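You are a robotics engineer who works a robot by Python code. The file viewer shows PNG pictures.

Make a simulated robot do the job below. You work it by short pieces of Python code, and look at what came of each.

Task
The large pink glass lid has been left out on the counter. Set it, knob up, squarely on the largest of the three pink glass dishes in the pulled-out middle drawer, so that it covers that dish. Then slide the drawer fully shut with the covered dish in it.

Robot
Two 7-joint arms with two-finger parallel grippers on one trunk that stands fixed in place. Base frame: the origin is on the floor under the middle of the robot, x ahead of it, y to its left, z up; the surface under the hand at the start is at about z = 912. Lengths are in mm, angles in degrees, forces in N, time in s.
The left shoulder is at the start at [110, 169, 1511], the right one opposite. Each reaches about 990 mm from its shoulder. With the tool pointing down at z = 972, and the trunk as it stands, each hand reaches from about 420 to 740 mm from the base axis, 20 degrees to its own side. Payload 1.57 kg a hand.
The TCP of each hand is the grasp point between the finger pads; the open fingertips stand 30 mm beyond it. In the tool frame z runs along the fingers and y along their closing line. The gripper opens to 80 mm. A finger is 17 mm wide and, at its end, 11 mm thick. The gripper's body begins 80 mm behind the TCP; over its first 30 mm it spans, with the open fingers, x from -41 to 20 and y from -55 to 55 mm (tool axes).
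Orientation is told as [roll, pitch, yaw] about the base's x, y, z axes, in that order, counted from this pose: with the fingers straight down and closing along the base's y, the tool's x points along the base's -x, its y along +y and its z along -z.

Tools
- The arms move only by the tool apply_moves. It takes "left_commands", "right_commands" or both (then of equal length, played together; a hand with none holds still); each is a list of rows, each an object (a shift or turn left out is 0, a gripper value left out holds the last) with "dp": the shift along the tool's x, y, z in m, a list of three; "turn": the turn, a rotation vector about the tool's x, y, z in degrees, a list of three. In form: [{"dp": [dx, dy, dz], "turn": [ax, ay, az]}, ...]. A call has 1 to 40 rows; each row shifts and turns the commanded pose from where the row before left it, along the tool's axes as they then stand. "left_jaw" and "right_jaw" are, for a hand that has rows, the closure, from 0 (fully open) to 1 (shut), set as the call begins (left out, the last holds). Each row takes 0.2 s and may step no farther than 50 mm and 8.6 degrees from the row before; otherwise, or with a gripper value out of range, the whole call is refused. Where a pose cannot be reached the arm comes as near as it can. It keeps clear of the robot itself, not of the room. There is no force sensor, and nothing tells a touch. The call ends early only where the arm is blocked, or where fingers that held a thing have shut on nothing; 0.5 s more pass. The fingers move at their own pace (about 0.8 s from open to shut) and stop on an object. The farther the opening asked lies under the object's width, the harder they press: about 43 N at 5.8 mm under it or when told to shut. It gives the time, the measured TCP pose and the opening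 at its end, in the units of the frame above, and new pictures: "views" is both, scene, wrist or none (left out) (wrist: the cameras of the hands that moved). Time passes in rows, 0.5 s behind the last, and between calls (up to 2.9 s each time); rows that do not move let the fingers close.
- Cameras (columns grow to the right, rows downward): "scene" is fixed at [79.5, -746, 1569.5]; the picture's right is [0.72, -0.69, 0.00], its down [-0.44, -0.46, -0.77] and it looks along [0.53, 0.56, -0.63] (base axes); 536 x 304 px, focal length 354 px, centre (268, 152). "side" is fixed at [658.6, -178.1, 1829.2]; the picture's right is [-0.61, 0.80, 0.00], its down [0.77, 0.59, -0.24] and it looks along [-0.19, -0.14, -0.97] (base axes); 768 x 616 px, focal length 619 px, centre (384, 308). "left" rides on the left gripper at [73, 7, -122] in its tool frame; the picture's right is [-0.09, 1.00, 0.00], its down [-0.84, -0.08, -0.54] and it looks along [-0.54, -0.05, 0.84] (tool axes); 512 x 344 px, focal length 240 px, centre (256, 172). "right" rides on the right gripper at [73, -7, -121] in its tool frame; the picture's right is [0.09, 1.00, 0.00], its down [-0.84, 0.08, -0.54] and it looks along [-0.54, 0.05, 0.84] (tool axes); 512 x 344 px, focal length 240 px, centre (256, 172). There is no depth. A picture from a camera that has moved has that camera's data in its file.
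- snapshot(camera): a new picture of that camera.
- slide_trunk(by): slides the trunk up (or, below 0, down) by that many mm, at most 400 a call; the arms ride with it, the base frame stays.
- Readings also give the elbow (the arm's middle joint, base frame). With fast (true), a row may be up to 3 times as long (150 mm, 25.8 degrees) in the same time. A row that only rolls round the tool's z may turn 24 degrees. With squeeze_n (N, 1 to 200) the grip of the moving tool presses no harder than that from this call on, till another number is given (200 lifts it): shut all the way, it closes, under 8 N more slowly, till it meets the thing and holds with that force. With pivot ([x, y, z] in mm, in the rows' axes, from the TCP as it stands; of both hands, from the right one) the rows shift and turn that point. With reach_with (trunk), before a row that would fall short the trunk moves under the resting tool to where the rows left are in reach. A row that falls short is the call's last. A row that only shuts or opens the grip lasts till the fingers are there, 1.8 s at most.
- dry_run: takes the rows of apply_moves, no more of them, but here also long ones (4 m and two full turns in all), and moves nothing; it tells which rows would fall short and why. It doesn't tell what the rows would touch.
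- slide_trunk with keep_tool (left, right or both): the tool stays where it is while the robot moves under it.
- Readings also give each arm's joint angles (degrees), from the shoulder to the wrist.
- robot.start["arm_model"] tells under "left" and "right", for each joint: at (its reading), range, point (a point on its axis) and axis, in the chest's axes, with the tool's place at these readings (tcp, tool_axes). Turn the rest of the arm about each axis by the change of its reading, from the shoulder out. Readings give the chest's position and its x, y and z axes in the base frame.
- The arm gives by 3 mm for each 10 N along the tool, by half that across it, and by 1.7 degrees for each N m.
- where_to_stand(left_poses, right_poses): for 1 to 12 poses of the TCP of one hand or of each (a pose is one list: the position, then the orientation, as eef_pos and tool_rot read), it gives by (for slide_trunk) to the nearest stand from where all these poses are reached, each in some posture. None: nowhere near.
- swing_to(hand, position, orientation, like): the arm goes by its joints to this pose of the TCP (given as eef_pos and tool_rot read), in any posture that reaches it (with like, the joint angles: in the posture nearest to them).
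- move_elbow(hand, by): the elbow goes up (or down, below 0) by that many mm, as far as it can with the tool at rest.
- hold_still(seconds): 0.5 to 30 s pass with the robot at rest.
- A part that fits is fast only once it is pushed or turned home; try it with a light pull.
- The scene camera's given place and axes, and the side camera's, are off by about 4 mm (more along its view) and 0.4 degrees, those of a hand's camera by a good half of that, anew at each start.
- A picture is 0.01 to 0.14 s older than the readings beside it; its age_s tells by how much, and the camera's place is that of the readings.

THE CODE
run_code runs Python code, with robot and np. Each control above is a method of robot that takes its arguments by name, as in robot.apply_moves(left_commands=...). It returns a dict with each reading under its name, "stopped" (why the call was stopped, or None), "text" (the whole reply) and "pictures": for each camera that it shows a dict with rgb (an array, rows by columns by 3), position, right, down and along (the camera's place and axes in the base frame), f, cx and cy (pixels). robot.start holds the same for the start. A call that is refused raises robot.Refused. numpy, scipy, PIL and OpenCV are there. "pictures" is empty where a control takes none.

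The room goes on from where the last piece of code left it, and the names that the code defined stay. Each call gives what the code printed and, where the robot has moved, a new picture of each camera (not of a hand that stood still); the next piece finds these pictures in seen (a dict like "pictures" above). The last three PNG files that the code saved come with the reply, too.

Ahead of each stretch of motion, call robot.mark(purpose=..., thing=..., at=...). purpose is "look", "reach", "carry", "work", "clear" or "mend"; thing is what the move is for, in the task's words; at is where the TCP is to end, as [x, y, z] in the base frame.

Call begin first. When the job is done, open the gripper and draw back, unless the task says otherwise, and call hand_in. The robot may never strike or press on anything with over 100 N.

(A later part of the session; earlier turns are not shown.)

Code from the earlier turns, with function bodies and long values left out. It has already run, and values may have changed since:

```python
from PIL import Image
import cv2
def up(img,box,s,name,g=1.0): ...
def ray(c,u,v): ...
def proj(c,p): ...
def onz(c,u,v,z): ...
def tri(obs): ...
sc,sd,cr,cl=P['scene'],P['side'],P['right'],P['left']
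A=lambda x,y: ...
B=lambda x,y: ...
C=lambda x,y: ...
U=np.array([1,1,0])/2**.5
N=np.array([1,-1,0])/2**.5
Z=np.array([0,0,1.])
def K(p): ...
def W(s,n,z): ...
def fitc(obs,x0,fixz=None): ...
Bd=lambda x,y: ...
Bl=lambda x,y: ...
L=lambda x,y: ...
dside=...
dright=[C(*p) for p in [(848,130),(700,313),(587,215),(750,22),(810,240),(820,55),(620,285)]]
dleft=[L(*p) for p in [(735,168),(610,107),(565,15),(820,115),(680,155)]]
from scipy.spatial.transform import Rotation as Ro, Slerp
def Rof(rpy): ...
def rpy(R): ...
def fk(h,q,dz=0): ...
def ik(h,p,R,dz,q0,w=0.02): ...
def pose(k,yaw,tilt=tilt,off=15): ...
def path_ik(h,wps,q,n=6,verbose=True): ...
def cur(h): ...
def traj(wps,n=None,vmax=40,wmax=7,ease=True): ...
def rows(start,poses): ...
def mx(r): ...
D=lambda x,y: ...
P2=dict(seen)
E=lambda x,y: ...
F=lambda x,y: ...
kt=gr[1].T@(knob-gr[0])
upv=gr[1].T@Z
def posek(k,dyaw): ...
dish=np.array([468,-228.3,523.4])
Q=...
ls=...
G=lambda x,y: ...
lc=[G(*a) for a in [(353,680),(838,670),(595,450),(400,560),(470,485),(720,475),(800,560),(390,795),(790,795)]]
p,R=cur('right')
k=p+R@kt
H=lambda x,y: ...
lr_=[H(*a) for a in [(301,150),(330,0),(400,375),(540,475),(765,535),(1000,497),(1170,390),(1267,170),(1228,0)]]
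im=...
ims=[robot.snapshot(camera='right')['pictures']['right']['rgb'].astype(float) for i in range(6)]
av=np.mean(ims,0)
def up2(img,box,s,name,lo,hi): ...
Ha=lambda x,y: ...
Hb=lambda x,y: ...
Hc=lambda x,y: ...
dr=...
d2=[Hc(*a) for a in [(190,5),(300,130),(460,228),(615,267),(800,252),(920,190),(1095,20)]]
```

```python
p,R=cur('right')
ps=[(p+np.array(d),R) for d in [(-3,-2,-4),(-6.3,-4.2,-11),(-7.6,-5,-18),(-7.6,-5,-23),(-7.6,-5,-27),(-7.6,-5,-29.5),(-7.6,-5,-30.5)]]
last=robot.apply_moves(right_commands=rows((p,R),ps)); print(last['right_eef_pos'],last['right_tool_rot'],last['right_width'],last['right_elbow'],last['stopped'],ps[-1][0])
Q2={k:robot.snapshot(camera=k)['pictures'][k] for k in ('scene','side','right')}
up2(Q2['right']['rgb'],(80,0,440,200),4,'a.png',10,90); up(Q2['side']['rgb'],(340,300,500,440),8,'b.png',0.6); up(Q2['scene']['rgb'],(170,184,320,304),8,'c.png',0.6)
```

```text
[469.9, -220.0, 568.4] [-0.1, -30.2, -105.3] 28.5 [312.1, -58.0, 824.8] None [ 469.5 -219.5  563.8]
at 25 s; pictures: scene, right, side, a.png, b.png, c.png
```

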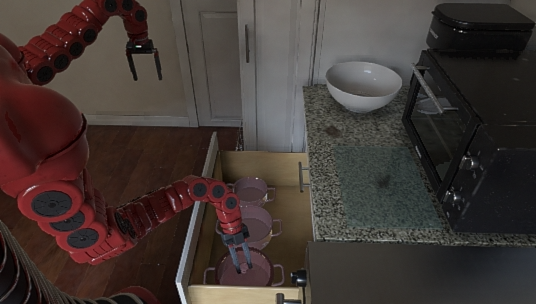

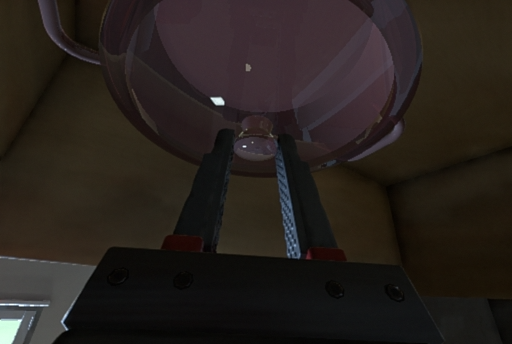

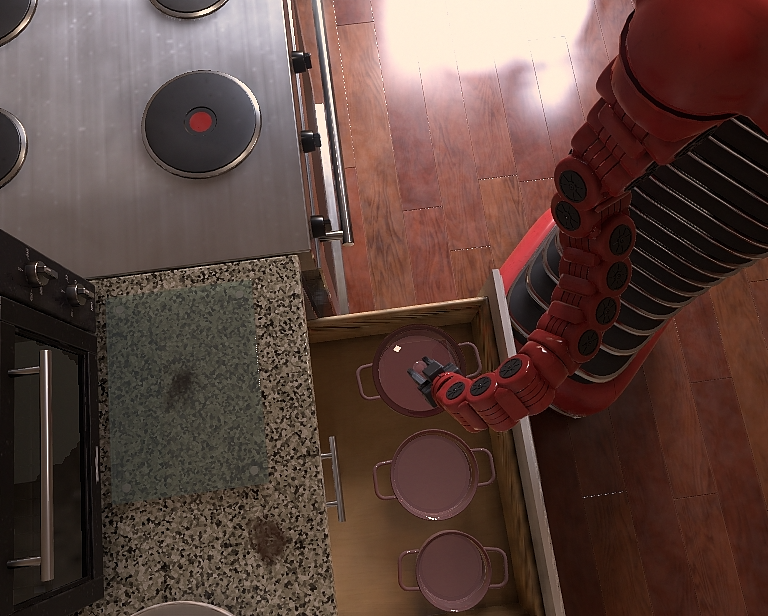

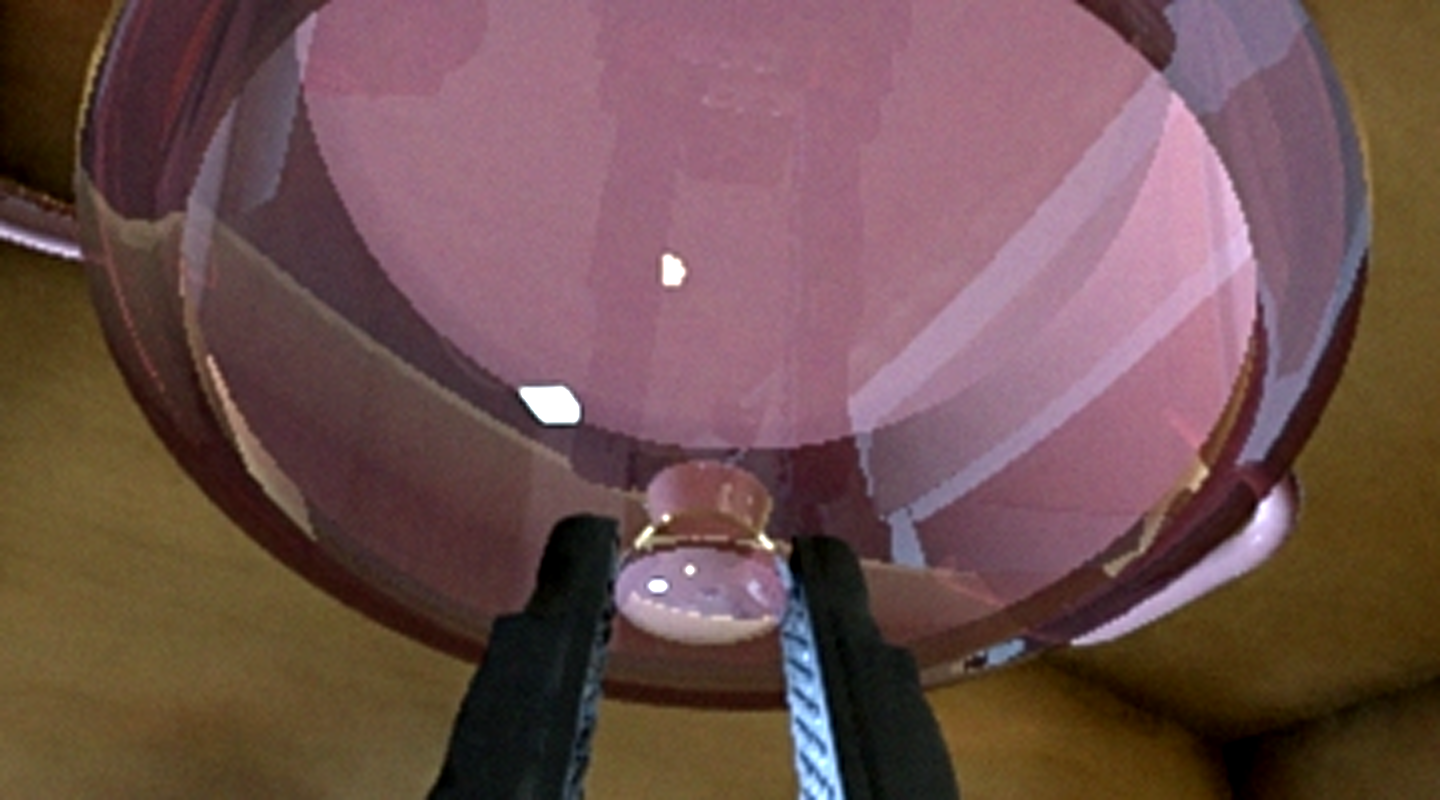

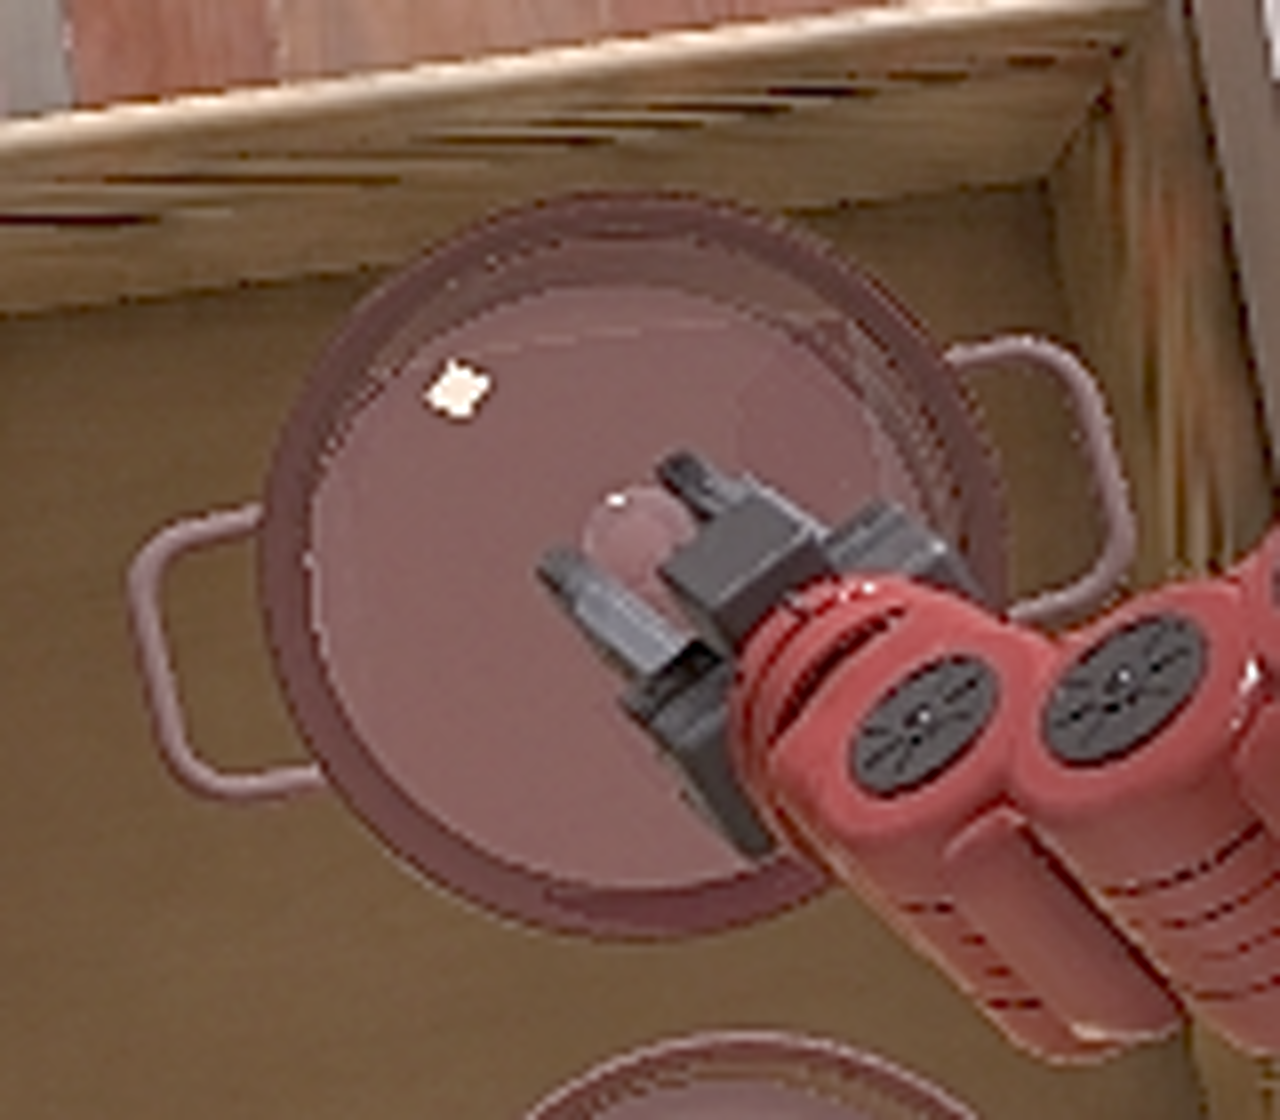

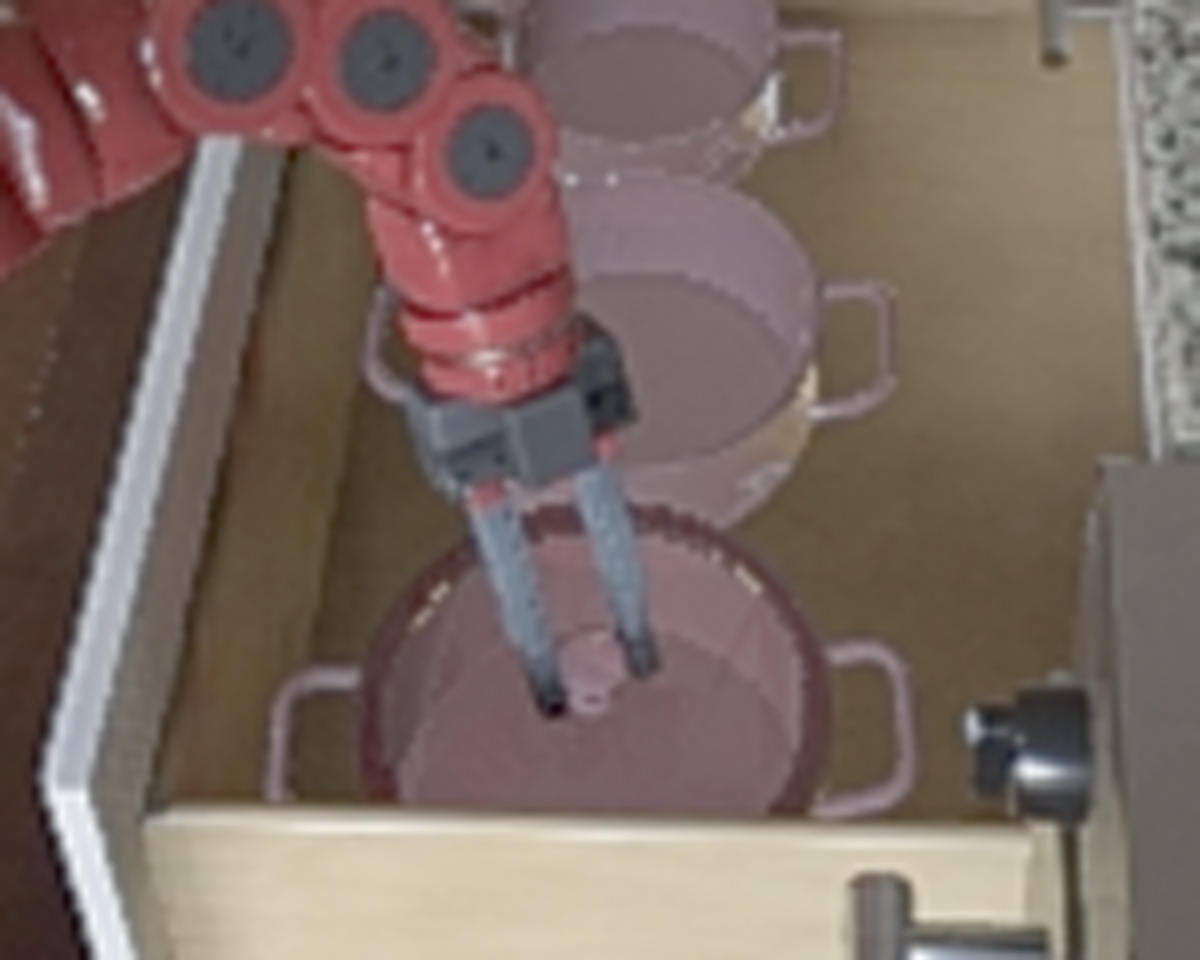

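```python
p,R=cur('right')
tip=lambda s,n,z,t,y=-45: pose(W(s,n,z),y,t,30)
def mk(s,t0,t1,z=672):
    w=[(p,R),(p-R[:,2]*35+[0,0,20],R),tip(s-110,450,720,30,-90),tip(s-40,365,752,30,-65),tip(s,295,735,t0,-48),tip(s,300,z,t0)]
    tr=traj(w,vmax=38,wmax=7)
    return tr,traj([tr[-1],tip(s,697,z,t1)],12,ease=False)
for s,t0,t1 in [(360,25,48),(400,30,48),(400,45,48),(440,35,48),(440,48,48),(500,40,40),(500,48,48)]:
    a,b=mk(s,t0,t1); rr=rows((p,R),a+b)
    print(s,t0,t1,len(a),mx(rr),robot.dry_run(right_commands=rr)['text'])
```

```text
360 25 48 16 (28, np.float64(39.51443403877007), np.float64(6.5568152676758)) every row is in reach
400 30 48 16 (28, np.float64(40.99188369821255), np.float64(6.795339265423952)) every row is in reach
400 45 48 17 (29, np.float64(40.55599774568511), np.float64(6.718037534090126)) every row is in reach
440 35 48 17 (29, np.float64(40.73042708655988), np.float64(6.729861576933981)) every row is in reach
440 48 48 18 (30, np.float64(40.843815432547736), np.float64(6.74652503372315)) every row is in reach
500 40 40 18 (30, np.float64(43.74257046407998), np.float64(6.98523018642487)) right hand would fall short: row 27, 28, 29, 30 (row 27: the arm can't take that pose from this posture; short by 9.0 mm and 0.0 degrees; no clear posture reaches the last pose from here; it does with the tool turned by [8.0, -8.0, 10.0] degrees about the base axes; with reach_with the robot looks for a place from which the rows are in reach)
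500 48 48 19 (31, np.float64(42.97726833888595), np.float64(6.868842409471778)) right hand would fall short: row 28, 29, 30, 31 (row 28: the arm can't take that pose from this posture; short by 12.0 mm and 0.0 degrees; the last pose is in reach with the trunk moved by -150.0 mm; with reach_with the robot looks for a place from which the rows are in reach)
at 25 s; pictures: scene, side
```

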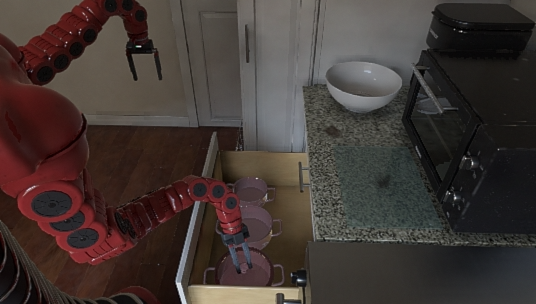

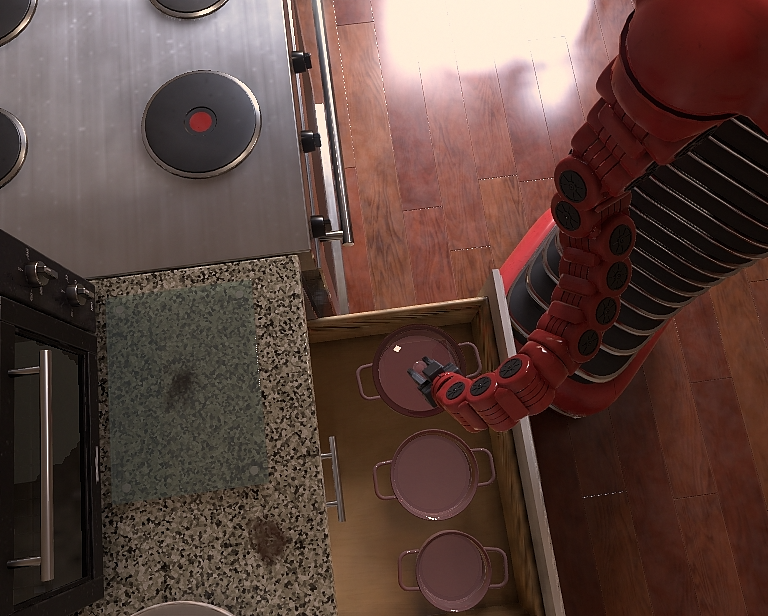

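```python
def mk(s,t0,t1,z=672):
    w=[(p,R),(p-R[:,2]*35+[0,0,20],R),tip(s-120,455,715,30,-92),tip(s-45,368,750,34,-66),tip(s,295,738,t0,-48),tip(s,303,z,t0)]
    tr=traj(w,vmax=38,wmax=7)
    return tr,traj([tr[-1],tip(s,697,z,t1)],12,ease=False)
a,b=mk(400,46,46); d=robot.dry_run(right_commands=rows((p,R),a+b))['text']; print(d)
import itertools
hp=np.array(list(itertools.product([-8.5,8.5],[-40,40],[30,0,-40,-80]))+list(itertools.product([-41,20],[-55,0,55],[-80,-110]))+list(itertools.product([50,100],[-32,18],[-105,-150]))+[[60*np.cos(t),60*np.sin(t),z] for t in np.arange(0,6.28,.5) for z in (-160,-215)])
def dbox(pts,lo,hi):
    k=np.stack([pts@U,pts@N,pts[:,2]],1); return np.linalg.norm(np.maximum(0,np.maximum(np.array(lo)-k,k-np.array(hi))),axis=1).min()
cl_=[dbox(pp+hp@RR.T,(25,327,420),(695,346,713)) for pp,RR in a]; print(np.array(cl_))
print('top handle',[round(dbox(pp+hp@RR.T,(290,662,780),(428,700,794))) for pp,RR in b[-2:]])
if 'every row' in d and min(cl_)>14:
    robot.mark(purpose='clear',thing='the lid, now on the largest dish',at=[float(x) for x in a[2][0]])
    last=robot.apply_moves(right_commands=rows((p,R),[(p+[0,0,4],R)]*3),right_jaw=0.38); print(last['right_eef_pos'],last['right_width'],last['stopped'])
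    c6=robot.snapshot(camera='right')['pictures']['right']; up2(c6['rgb'],(80,0,440,200),4,'a.png',10,90)
    if last['right_width']>44:
        robot.mark(purpose='reach',thing='the front of the middle drawer',at=[float(x) for x in a[-1][0]])
        last=robot.apply_moves(right_commands=rows(cur('right'),a)); print(last['text'],a[-1][0])
        Q3={k:robot.snapshot(camera=k)['pictures'][k] for k in ('scene','side','right')}
        up(Q3['side']['rgb'],(340,300,500,440),8,'b.png',0.6); up(Q3['scene']['rgb'],(170,184,320,304),8,'c.png',0.6)
```

```text
every row is in reach
[32.2 28.4 18.9 20.6 28.2 52.  68.2 59.  44.6 34.8 32.3 31.3 32.  39.8
 25.9 21.1 18.1]
top handle [49, 16]
[468.8, -219.7, 567.9] 49.5 None
time: 30.4
left_eef_pos: [575.3, 434.7, 958.4]
left_tool_rot: [0.1, 0.3, 49.9]
left_width: 79.9
left_joint angles: [80.7, 35.9, -31.9, 5.4, 18.3, -39.6, 40.8]
left_elbow: [384.3, 404.2, 1177.6]
right_eef_pos: [482.6, 84.0, 693.7]
right_tool_rot: [-0.4, -45.8, -44.3]
right_width: 49.5
right_joint angles: [-27.4, 8.1, -27.7, 16.4, -95.9, -32.8, 84.9]
right_elbow: [197.6, 89.9, 871.7]
right joints allow a turn about the tool's z of: [90.0, -260.0]
trunk travel left (down, up): [-544.0, 346.0]
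chest position: [2.7, 2.7, 1148.5]
chest axes: [[1.0, 0.0, -0.0022], [0.0, 1.0, -0.0017], [0.0022, 0.0017, 1.0]] [481.8  83.8 692.8]
at 30 s; pictures: scene, right, side, a.png, b.png, c.png
```

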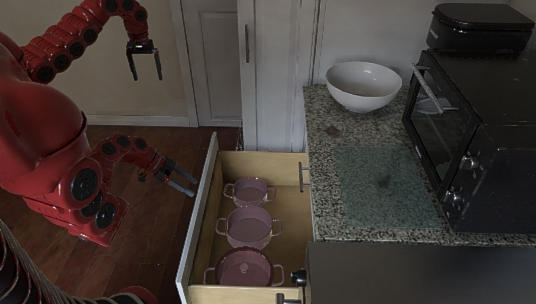

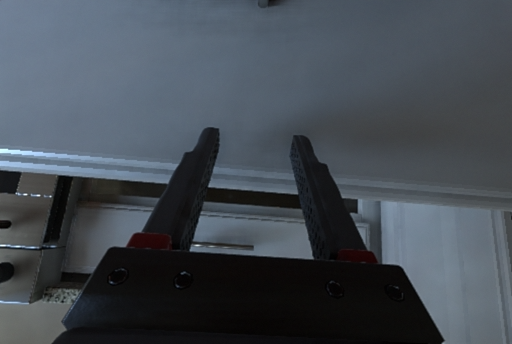

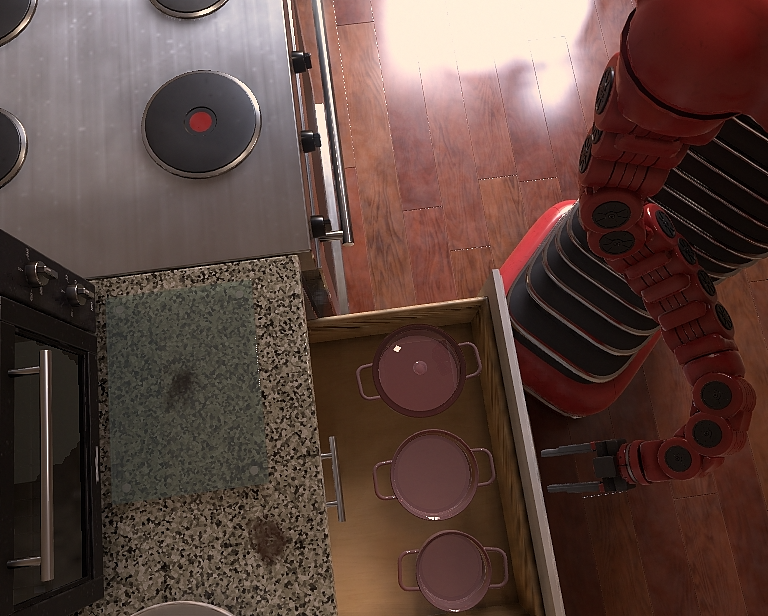

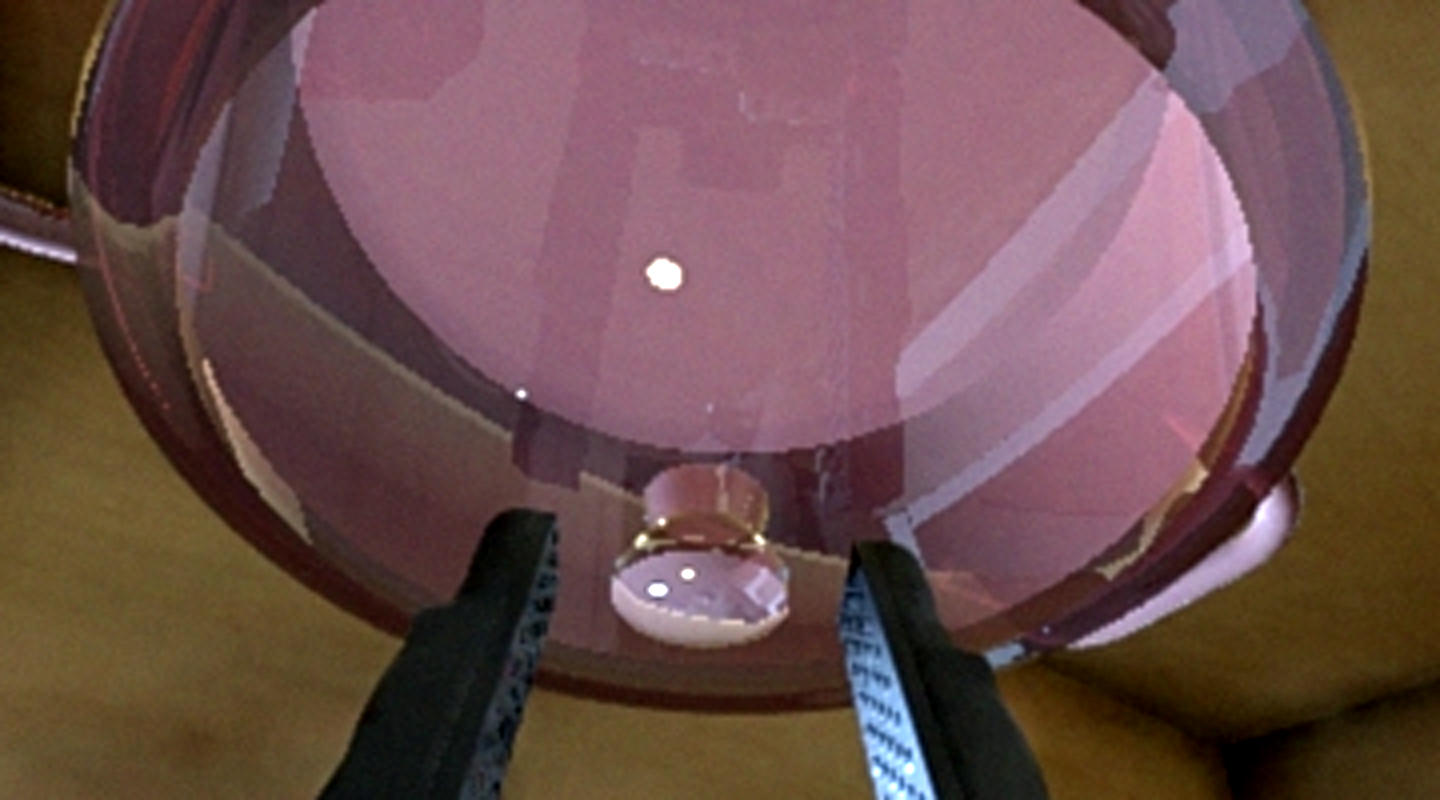

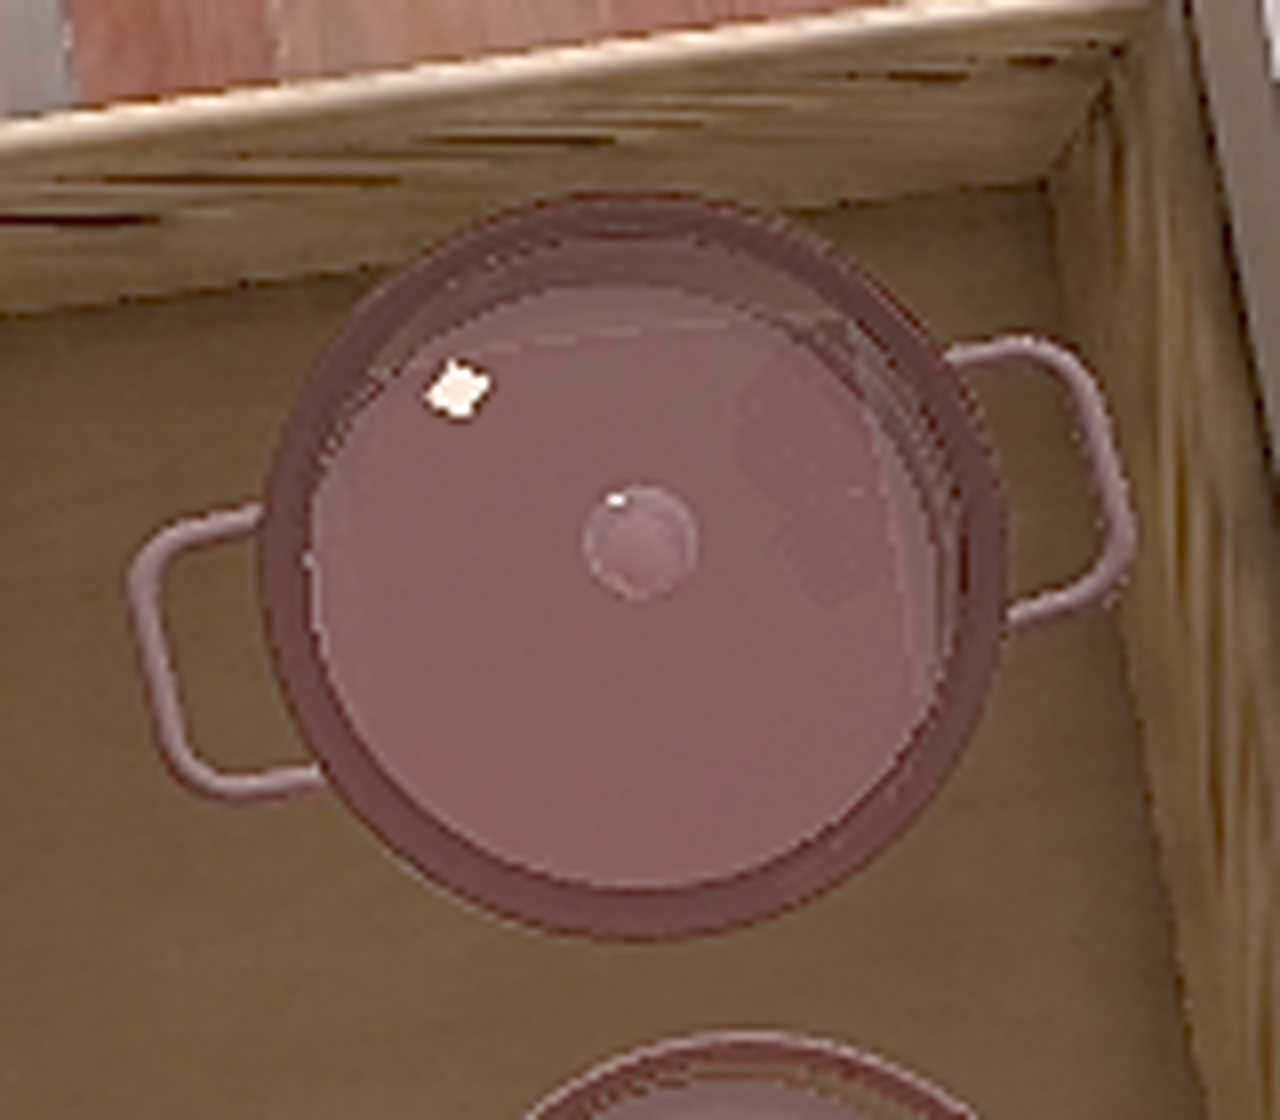

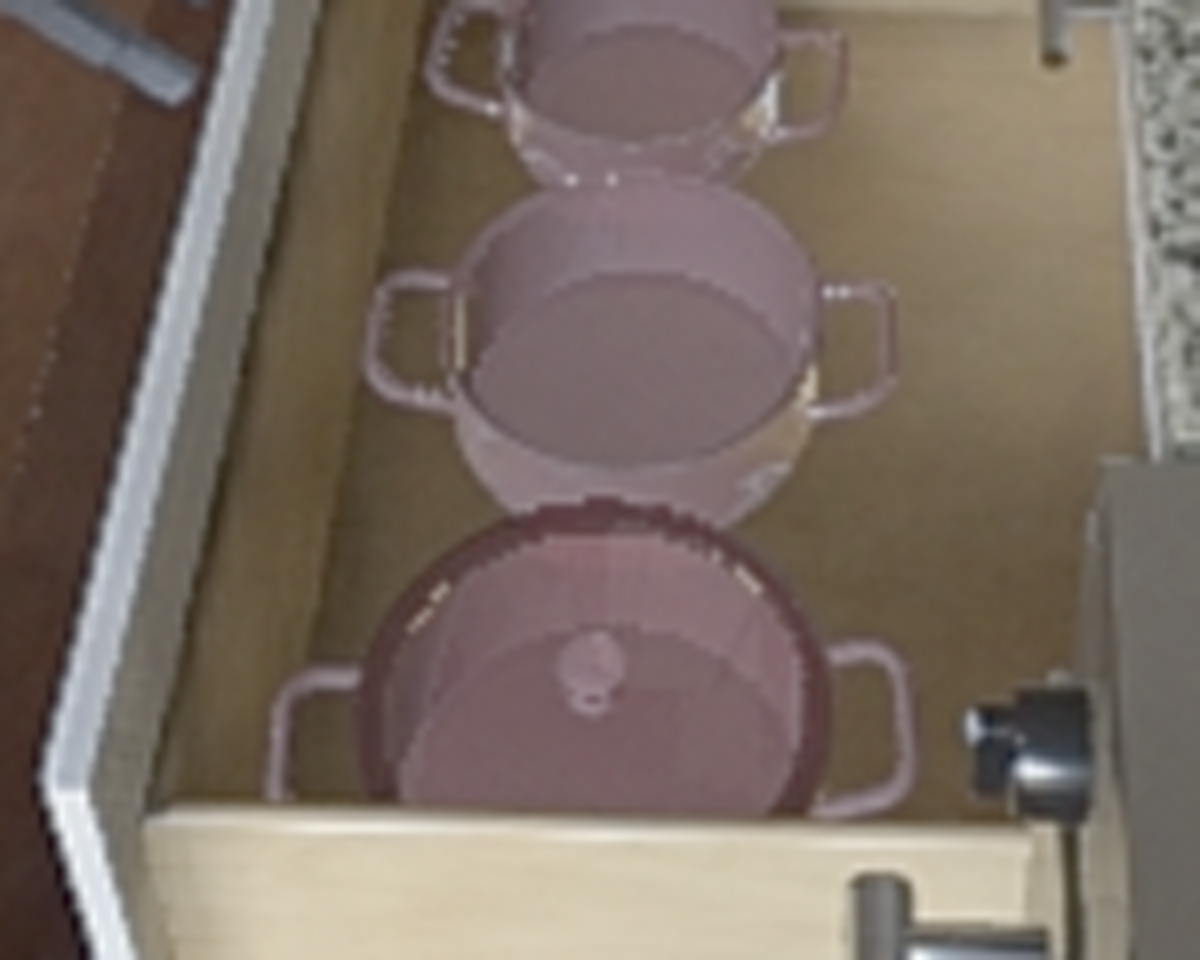

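```python
p,R=cur('right'); t0=p+R[:,2]*30; print(K(t0))
steps=[7,8,6,7,12,18,24]+[26]*9+[22,17,11,6]
print(sum(steps))
Rt=Rof([0,-47,-45]); sl=Slerp([0,1],Ro.from_matrix([R,Rt]))
ps=[]
for i,c_ in enumerate(np.cumsum(steps)):
    Ri=sl(min(1,(i+1)/2)).as_matrix(); ps.append((t0+N*c_-Z*2*min(1,(i+1)/2)-Ri[:,2]*30,Ri))
rr=rows((p,R),ps)
d=robot.dry_run(right_commands=rr+rows(ps[-1],[(ps[-1][0]+N*28,Rt)]))['text']; print(d)
if 'every row' in d:
    robot.mark(purpose='work',thing='the middle drawer, slide it fully shut',at=[float(x) for x in ps[-1][0]+N*17])
    last=robot.apply_moves(right_commands=rr); print(last['text'])
    p,R=cur('right'); print('tip',K(p+R[:,2]*30),'aim',K(ps[-1][0]+Rt[:,2]*30)); cmd=ps[-1]
    Q4={k:robot.snapshot(camera=k)['pictures'][k] for k in ('scene','side','right','left')}
    up(Q4['side']['rgb'],(270,230,470,616),3,'a.png',0.6); up(Q4['scene']['rgb'],(240,120,350,304),6,'b.png',0.6); up(Q4['right']['rgb'],(0,0,512,344),3,'c.png',0.6)
```

```text
[400.7 303.4 672.8]
372
every row is in reach
time: 34.7
left_eef_pos: [575.3, 434.7, 958.5]
left_tool_rot: [0.0, 0.3, 49.8]
left_width: 79.9
left_joint angles: [80.9, 35.9, -32.0, 5.5, 18.3, -39.6, 40.8]
left_elbow: [385.3, 401.6, 1180.0]
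right_eef_pos: [743.0, -178.2, 691.9]
right_tool_rot: [0.1, -46.9, -45.2]
right_width: 49.5
right_joint angles: [7.7, 14.6, -16.2, 11.4, -64.4, -23.7, 65.5]
right_elbow: [417.8, -77.0, 875.5]
right joints allow a turn about the tool's z of: [100.0, -300.0]
trunk travel left (down, up): [-544.0, 346.0]
chest position: [3.2, 1.1, 1147.7]
chest axes: [[1.0, 0.0, -0.0028], [0.0, 1.0, -0.0012], [0.0028, 0.0012, 1.0]]
tip [399.3 673.3 671.4] aim [400.7 675.4 670.8]
at 35 s; pictures: scene, right, side, a.png, b.png, c.png
```

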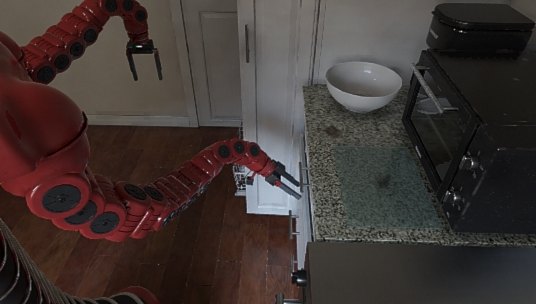

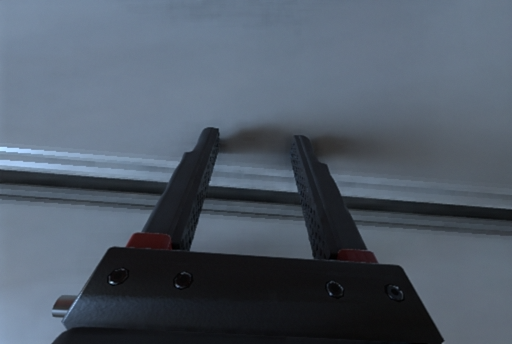

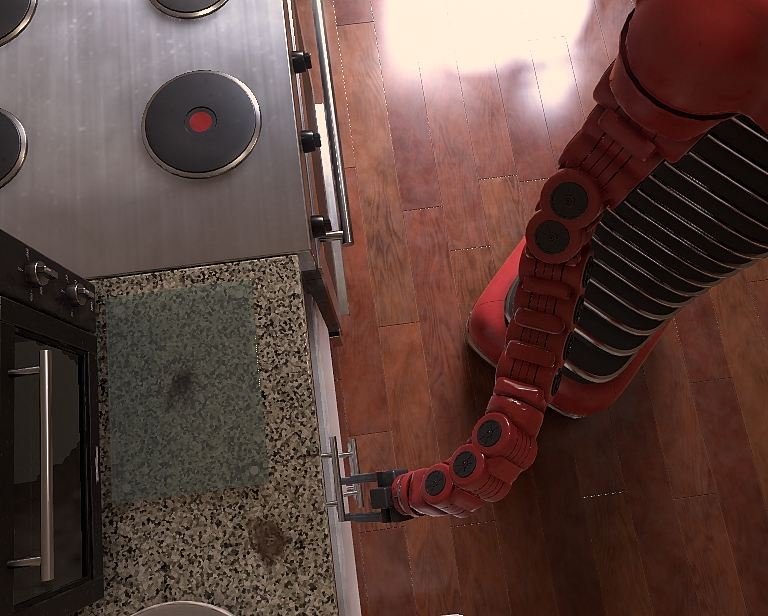

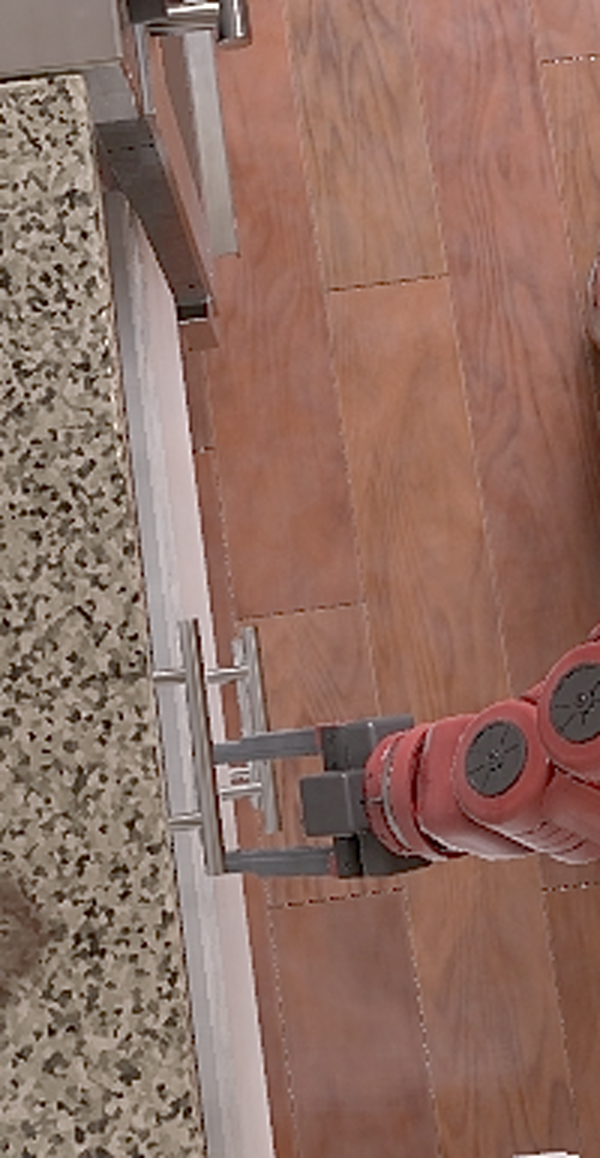

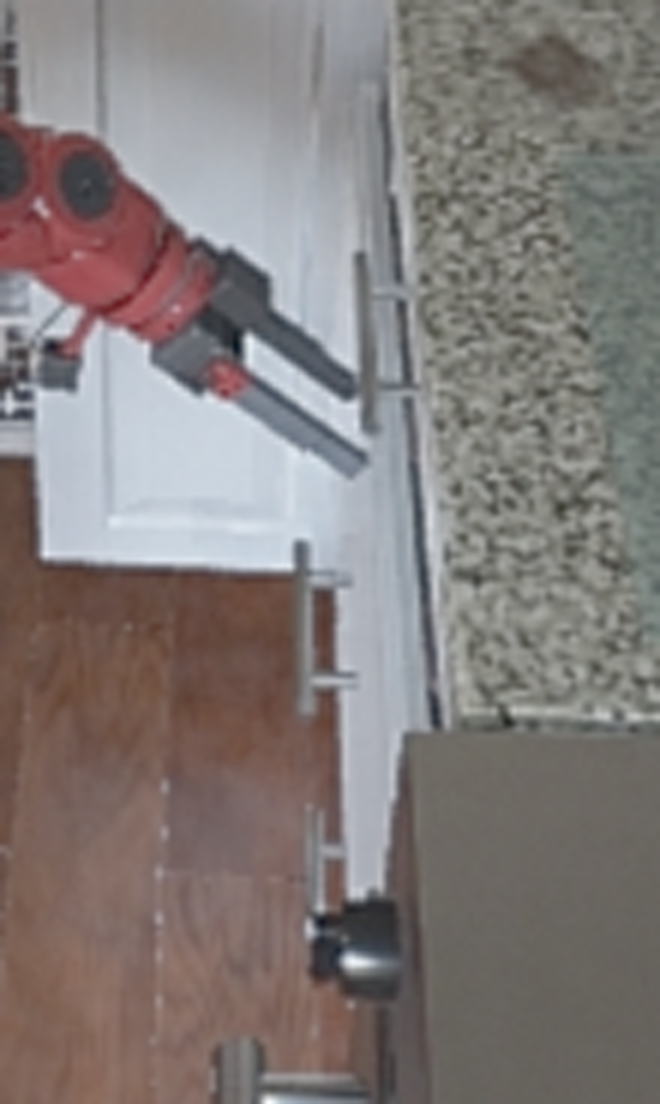

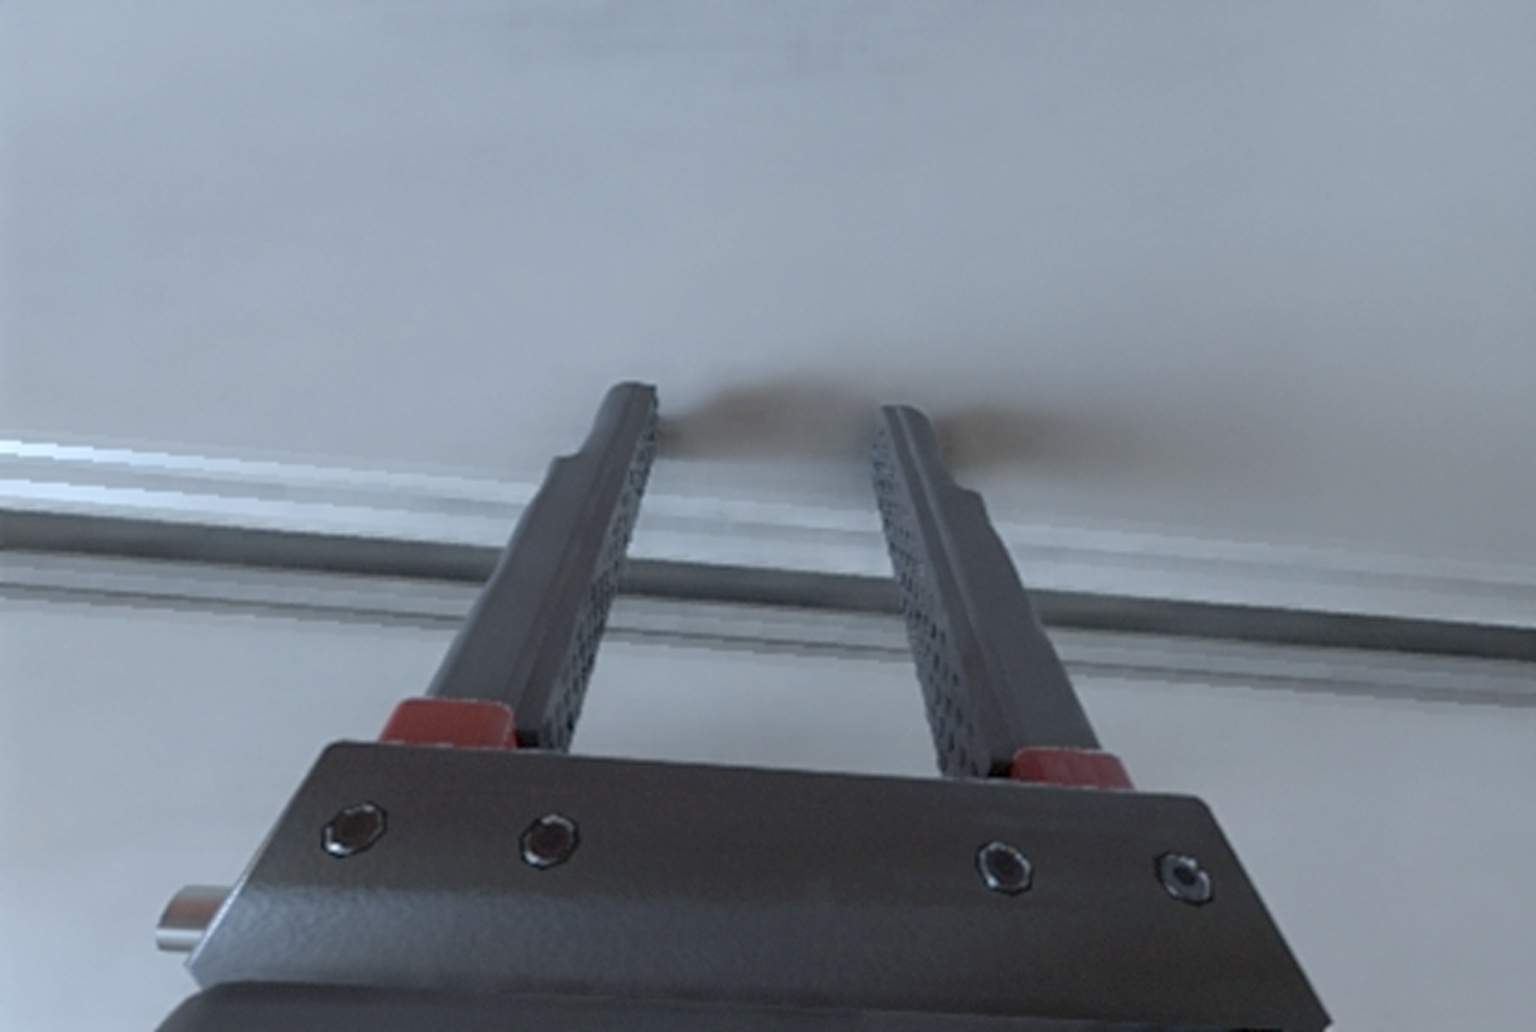

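```python
Sa=lambda x,y:(sd,270+x/3,230+y/3); Sb=lambda x,y:(sc,240+x/6,120+y/6)
for nm,o in [('top near',[Sa(188,620),Sb(369,432)]),('top far',[Sa(215,873),Sb(360,254)]),('mid near',[Sa(251,627),Sb(307,715)]),('mid far',[Sa(272,833),Sb(301,541)]),('low far',[Sa(258,808),Sb(316,808)])]:
    p_,e=tri(o); print(nm,K(p_),e)
```

```text
top near [293.1 670.1 784.9] [array([ 0.5, -0.1]), array([ 0.2, -0. ])]
top far [426.  671.1 789.9] [array([ 0.2, -0.1]), array([ 0.1, -0. ])]
mid near [292.9 647.3 549.8] [array([-0.1, -0. ]), array([-0.1, -0. ])]
mid far [426.3 648.6 549.3] [array([ 0.6, -0.1]), array([ 0.3, -0. ])]
low far [424.8 670.3 266.3] [array([ 0.4, -0.1]), array([ 0.2, -0. ])]
at 35 s; pictures: none, as the robot has not moved
```

```python
ps=[(cmd[0]+N*d,cmd[1]) for d in (4,10,15.5,19.5,22,24,26)]
last=robot.apply_moves(right_commands=rows(cmd,ps)); cmd=ps[-1]
p,R=cur('right'); print('tip',K(p+R[:,2]*30),'aim',K(cmd[0]+Rt[:,2]*30),last['right_tool_rot'],last['stopped'])
Q5={k:robot.snapshot(camera=k)['pictures'][k] for k in ('scene','side','right')}
up(Q5['side']['rgb'],(270,230,470,616),3,'a.png',0.6); up(Q5['scene']['rgb'],(240,120,350,304),6,'b.png',0.6)
```

```text
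tip [400.5 695.7 670.9] aim [400.7 701.4 670.8] [0.2, -46.4, -45.2] None
at 36 s; pictures: scene, right, side, a.png, b.png
```

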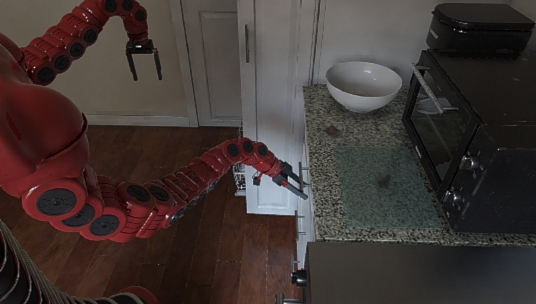

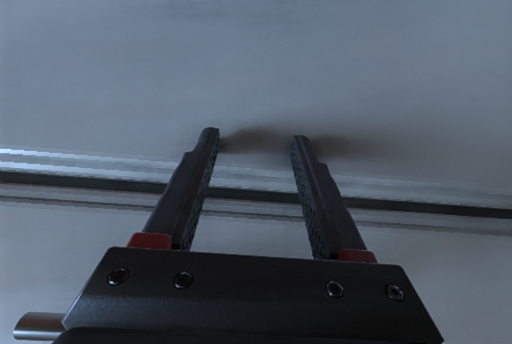

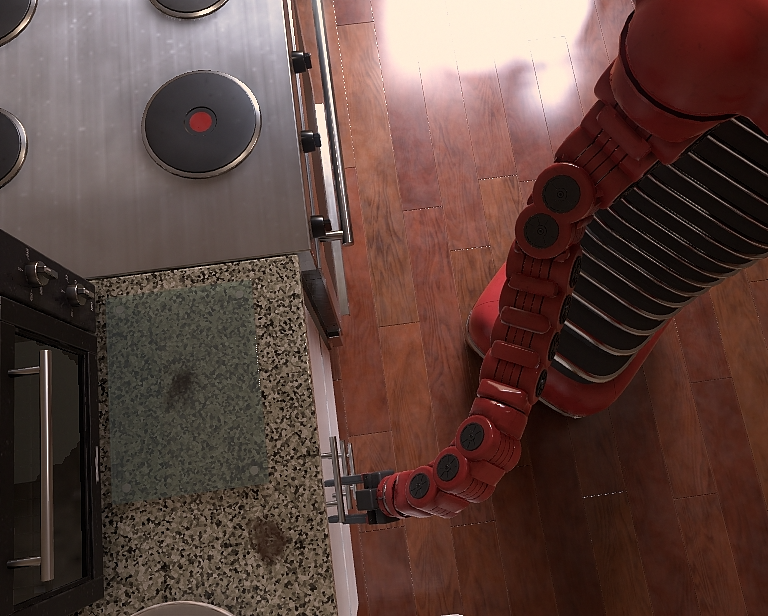

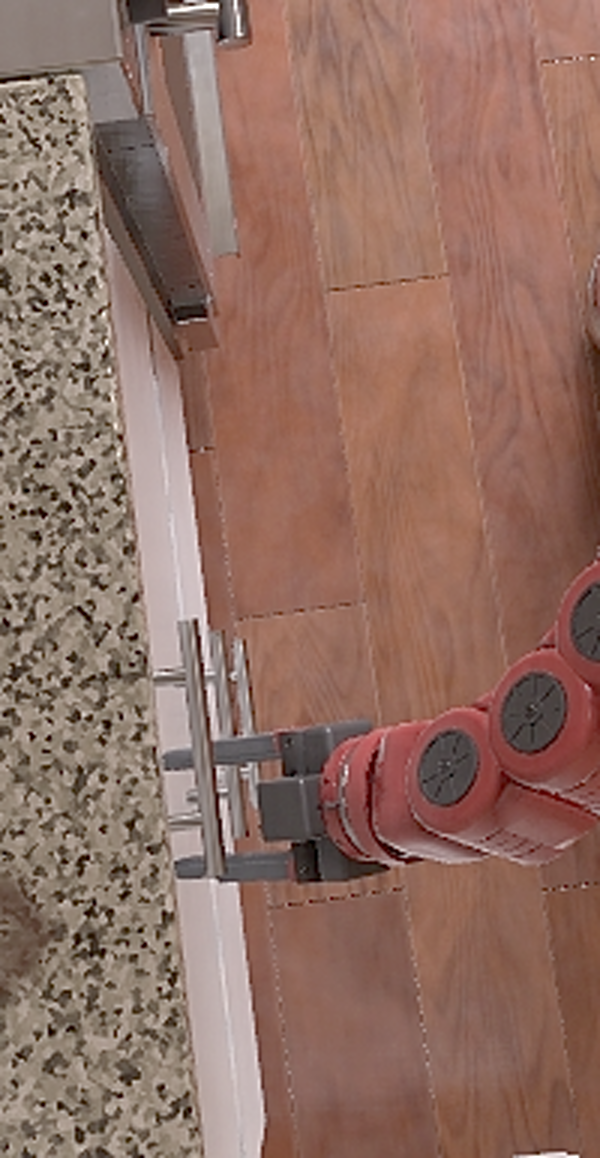

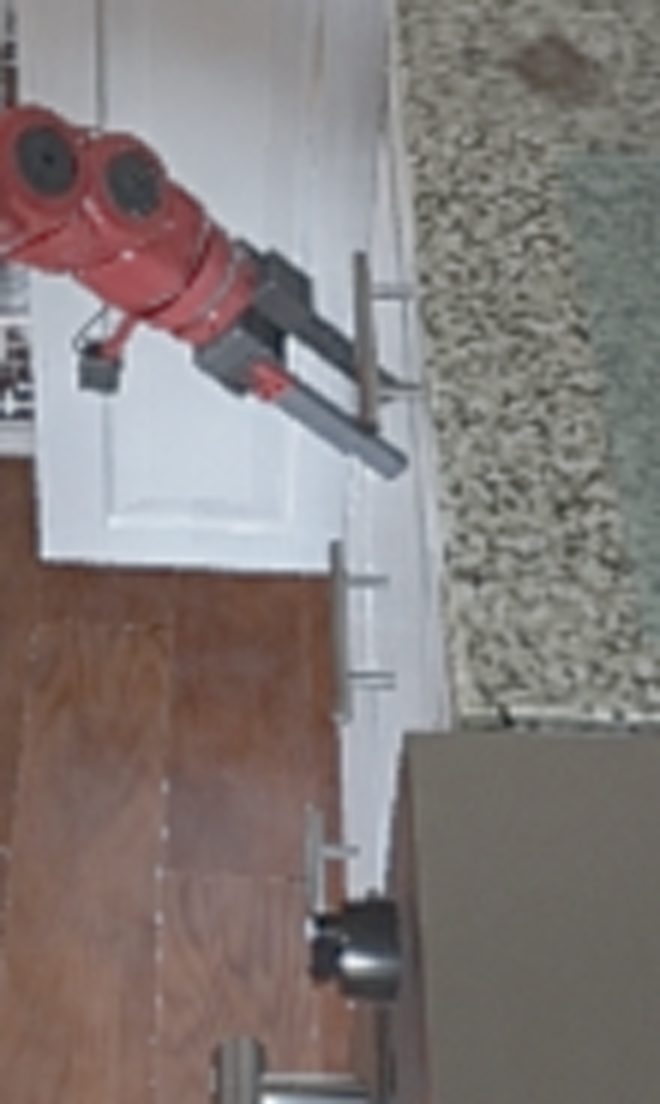

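```python
end=(cmd[0]-N*140+Z*45,cmd[1])
robot.mark(purpose='clear',thing='the shut middle drawer',at=[float(x) for x in end[0]])
last=robot.apply_moves(right_commands=rows(cmd,traj([cmd,(cmd[0]-N*45+Z*5,cmd[1]),end],6)),right_jaw=0); print(last['text'])
Q6={k:robot.snapshot(camera=k)['pictures'][k] for k in ('scene','side','right')}
up(Q6['side']['rgb'],(270,230,470,616),3,'a.png',0.6); up(Q6['scene']['rgb'],(240,120,350,304),6,'b.png',0.6)
for o in ([Sa(216,631),Sb(344,718)],[Sa(240,837),Sb(336,541)]): print(K(tri(o)[0]))
f=lambda Q:cv2.cvtColor(Q['scene']['rgb'][207:243,288:306],cv2.COLOR_RGB2GRAY).astype(float).mean(0)
print(f(Q5)); print(f(Q6))
```

```text
time: 38.0
left_eef_pos: [576.4, 433.8, 959.2]
left_tool_rot: [0.0, 0.4, 49.9]
left_width: 79.9
left_joint angles: [80.5, 35.9, -31.7, 5.6, 18.5, -39.8, 40.8]
left_elbow: [384.3, 404.8, 1174.2]
right_eef_pos: [662.7, -99.0, 735.4]
right_tool_rot: [0.3, -46.9, -45.2]
right_width: 80.0
right_joint angles: [-1.6, 10.0, -24.0, 18.2, -82.1, -27.3, 56.3]
right_elbow: [339.6, 3.0, 875.6]
right joints allow a turn about the tool's z of: [110.0, -230.0]
trunk travel left (down, up): [-544.0, 346.0]
chest position: [3.5, 2.6, 1145.1]
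chest axes: [[1.0, -0.0001, -0.0026], [0.0001, 1.0, -0.0014], [0.0026, 0.0014, 1.0]]
[292.3 669.9 548.4]
[425.8 670.1 550.4]
[ 74.8  74.8  77.7  76.4  71.9  71.5  67.5  58.   74.6  94.5 130.6 143.4
 139.6 152.9 140.7 140.3 138.3 140.4]
[ 74.5  74.7  77.7  76.4  72.   71.5  67.5  57.7  75.1  94.9 130.4 143.9
 139.  150.5 141.8 142.4 140.7 143.8]
at 38 s; pictures: scene, right, side, a.png, b.png
```

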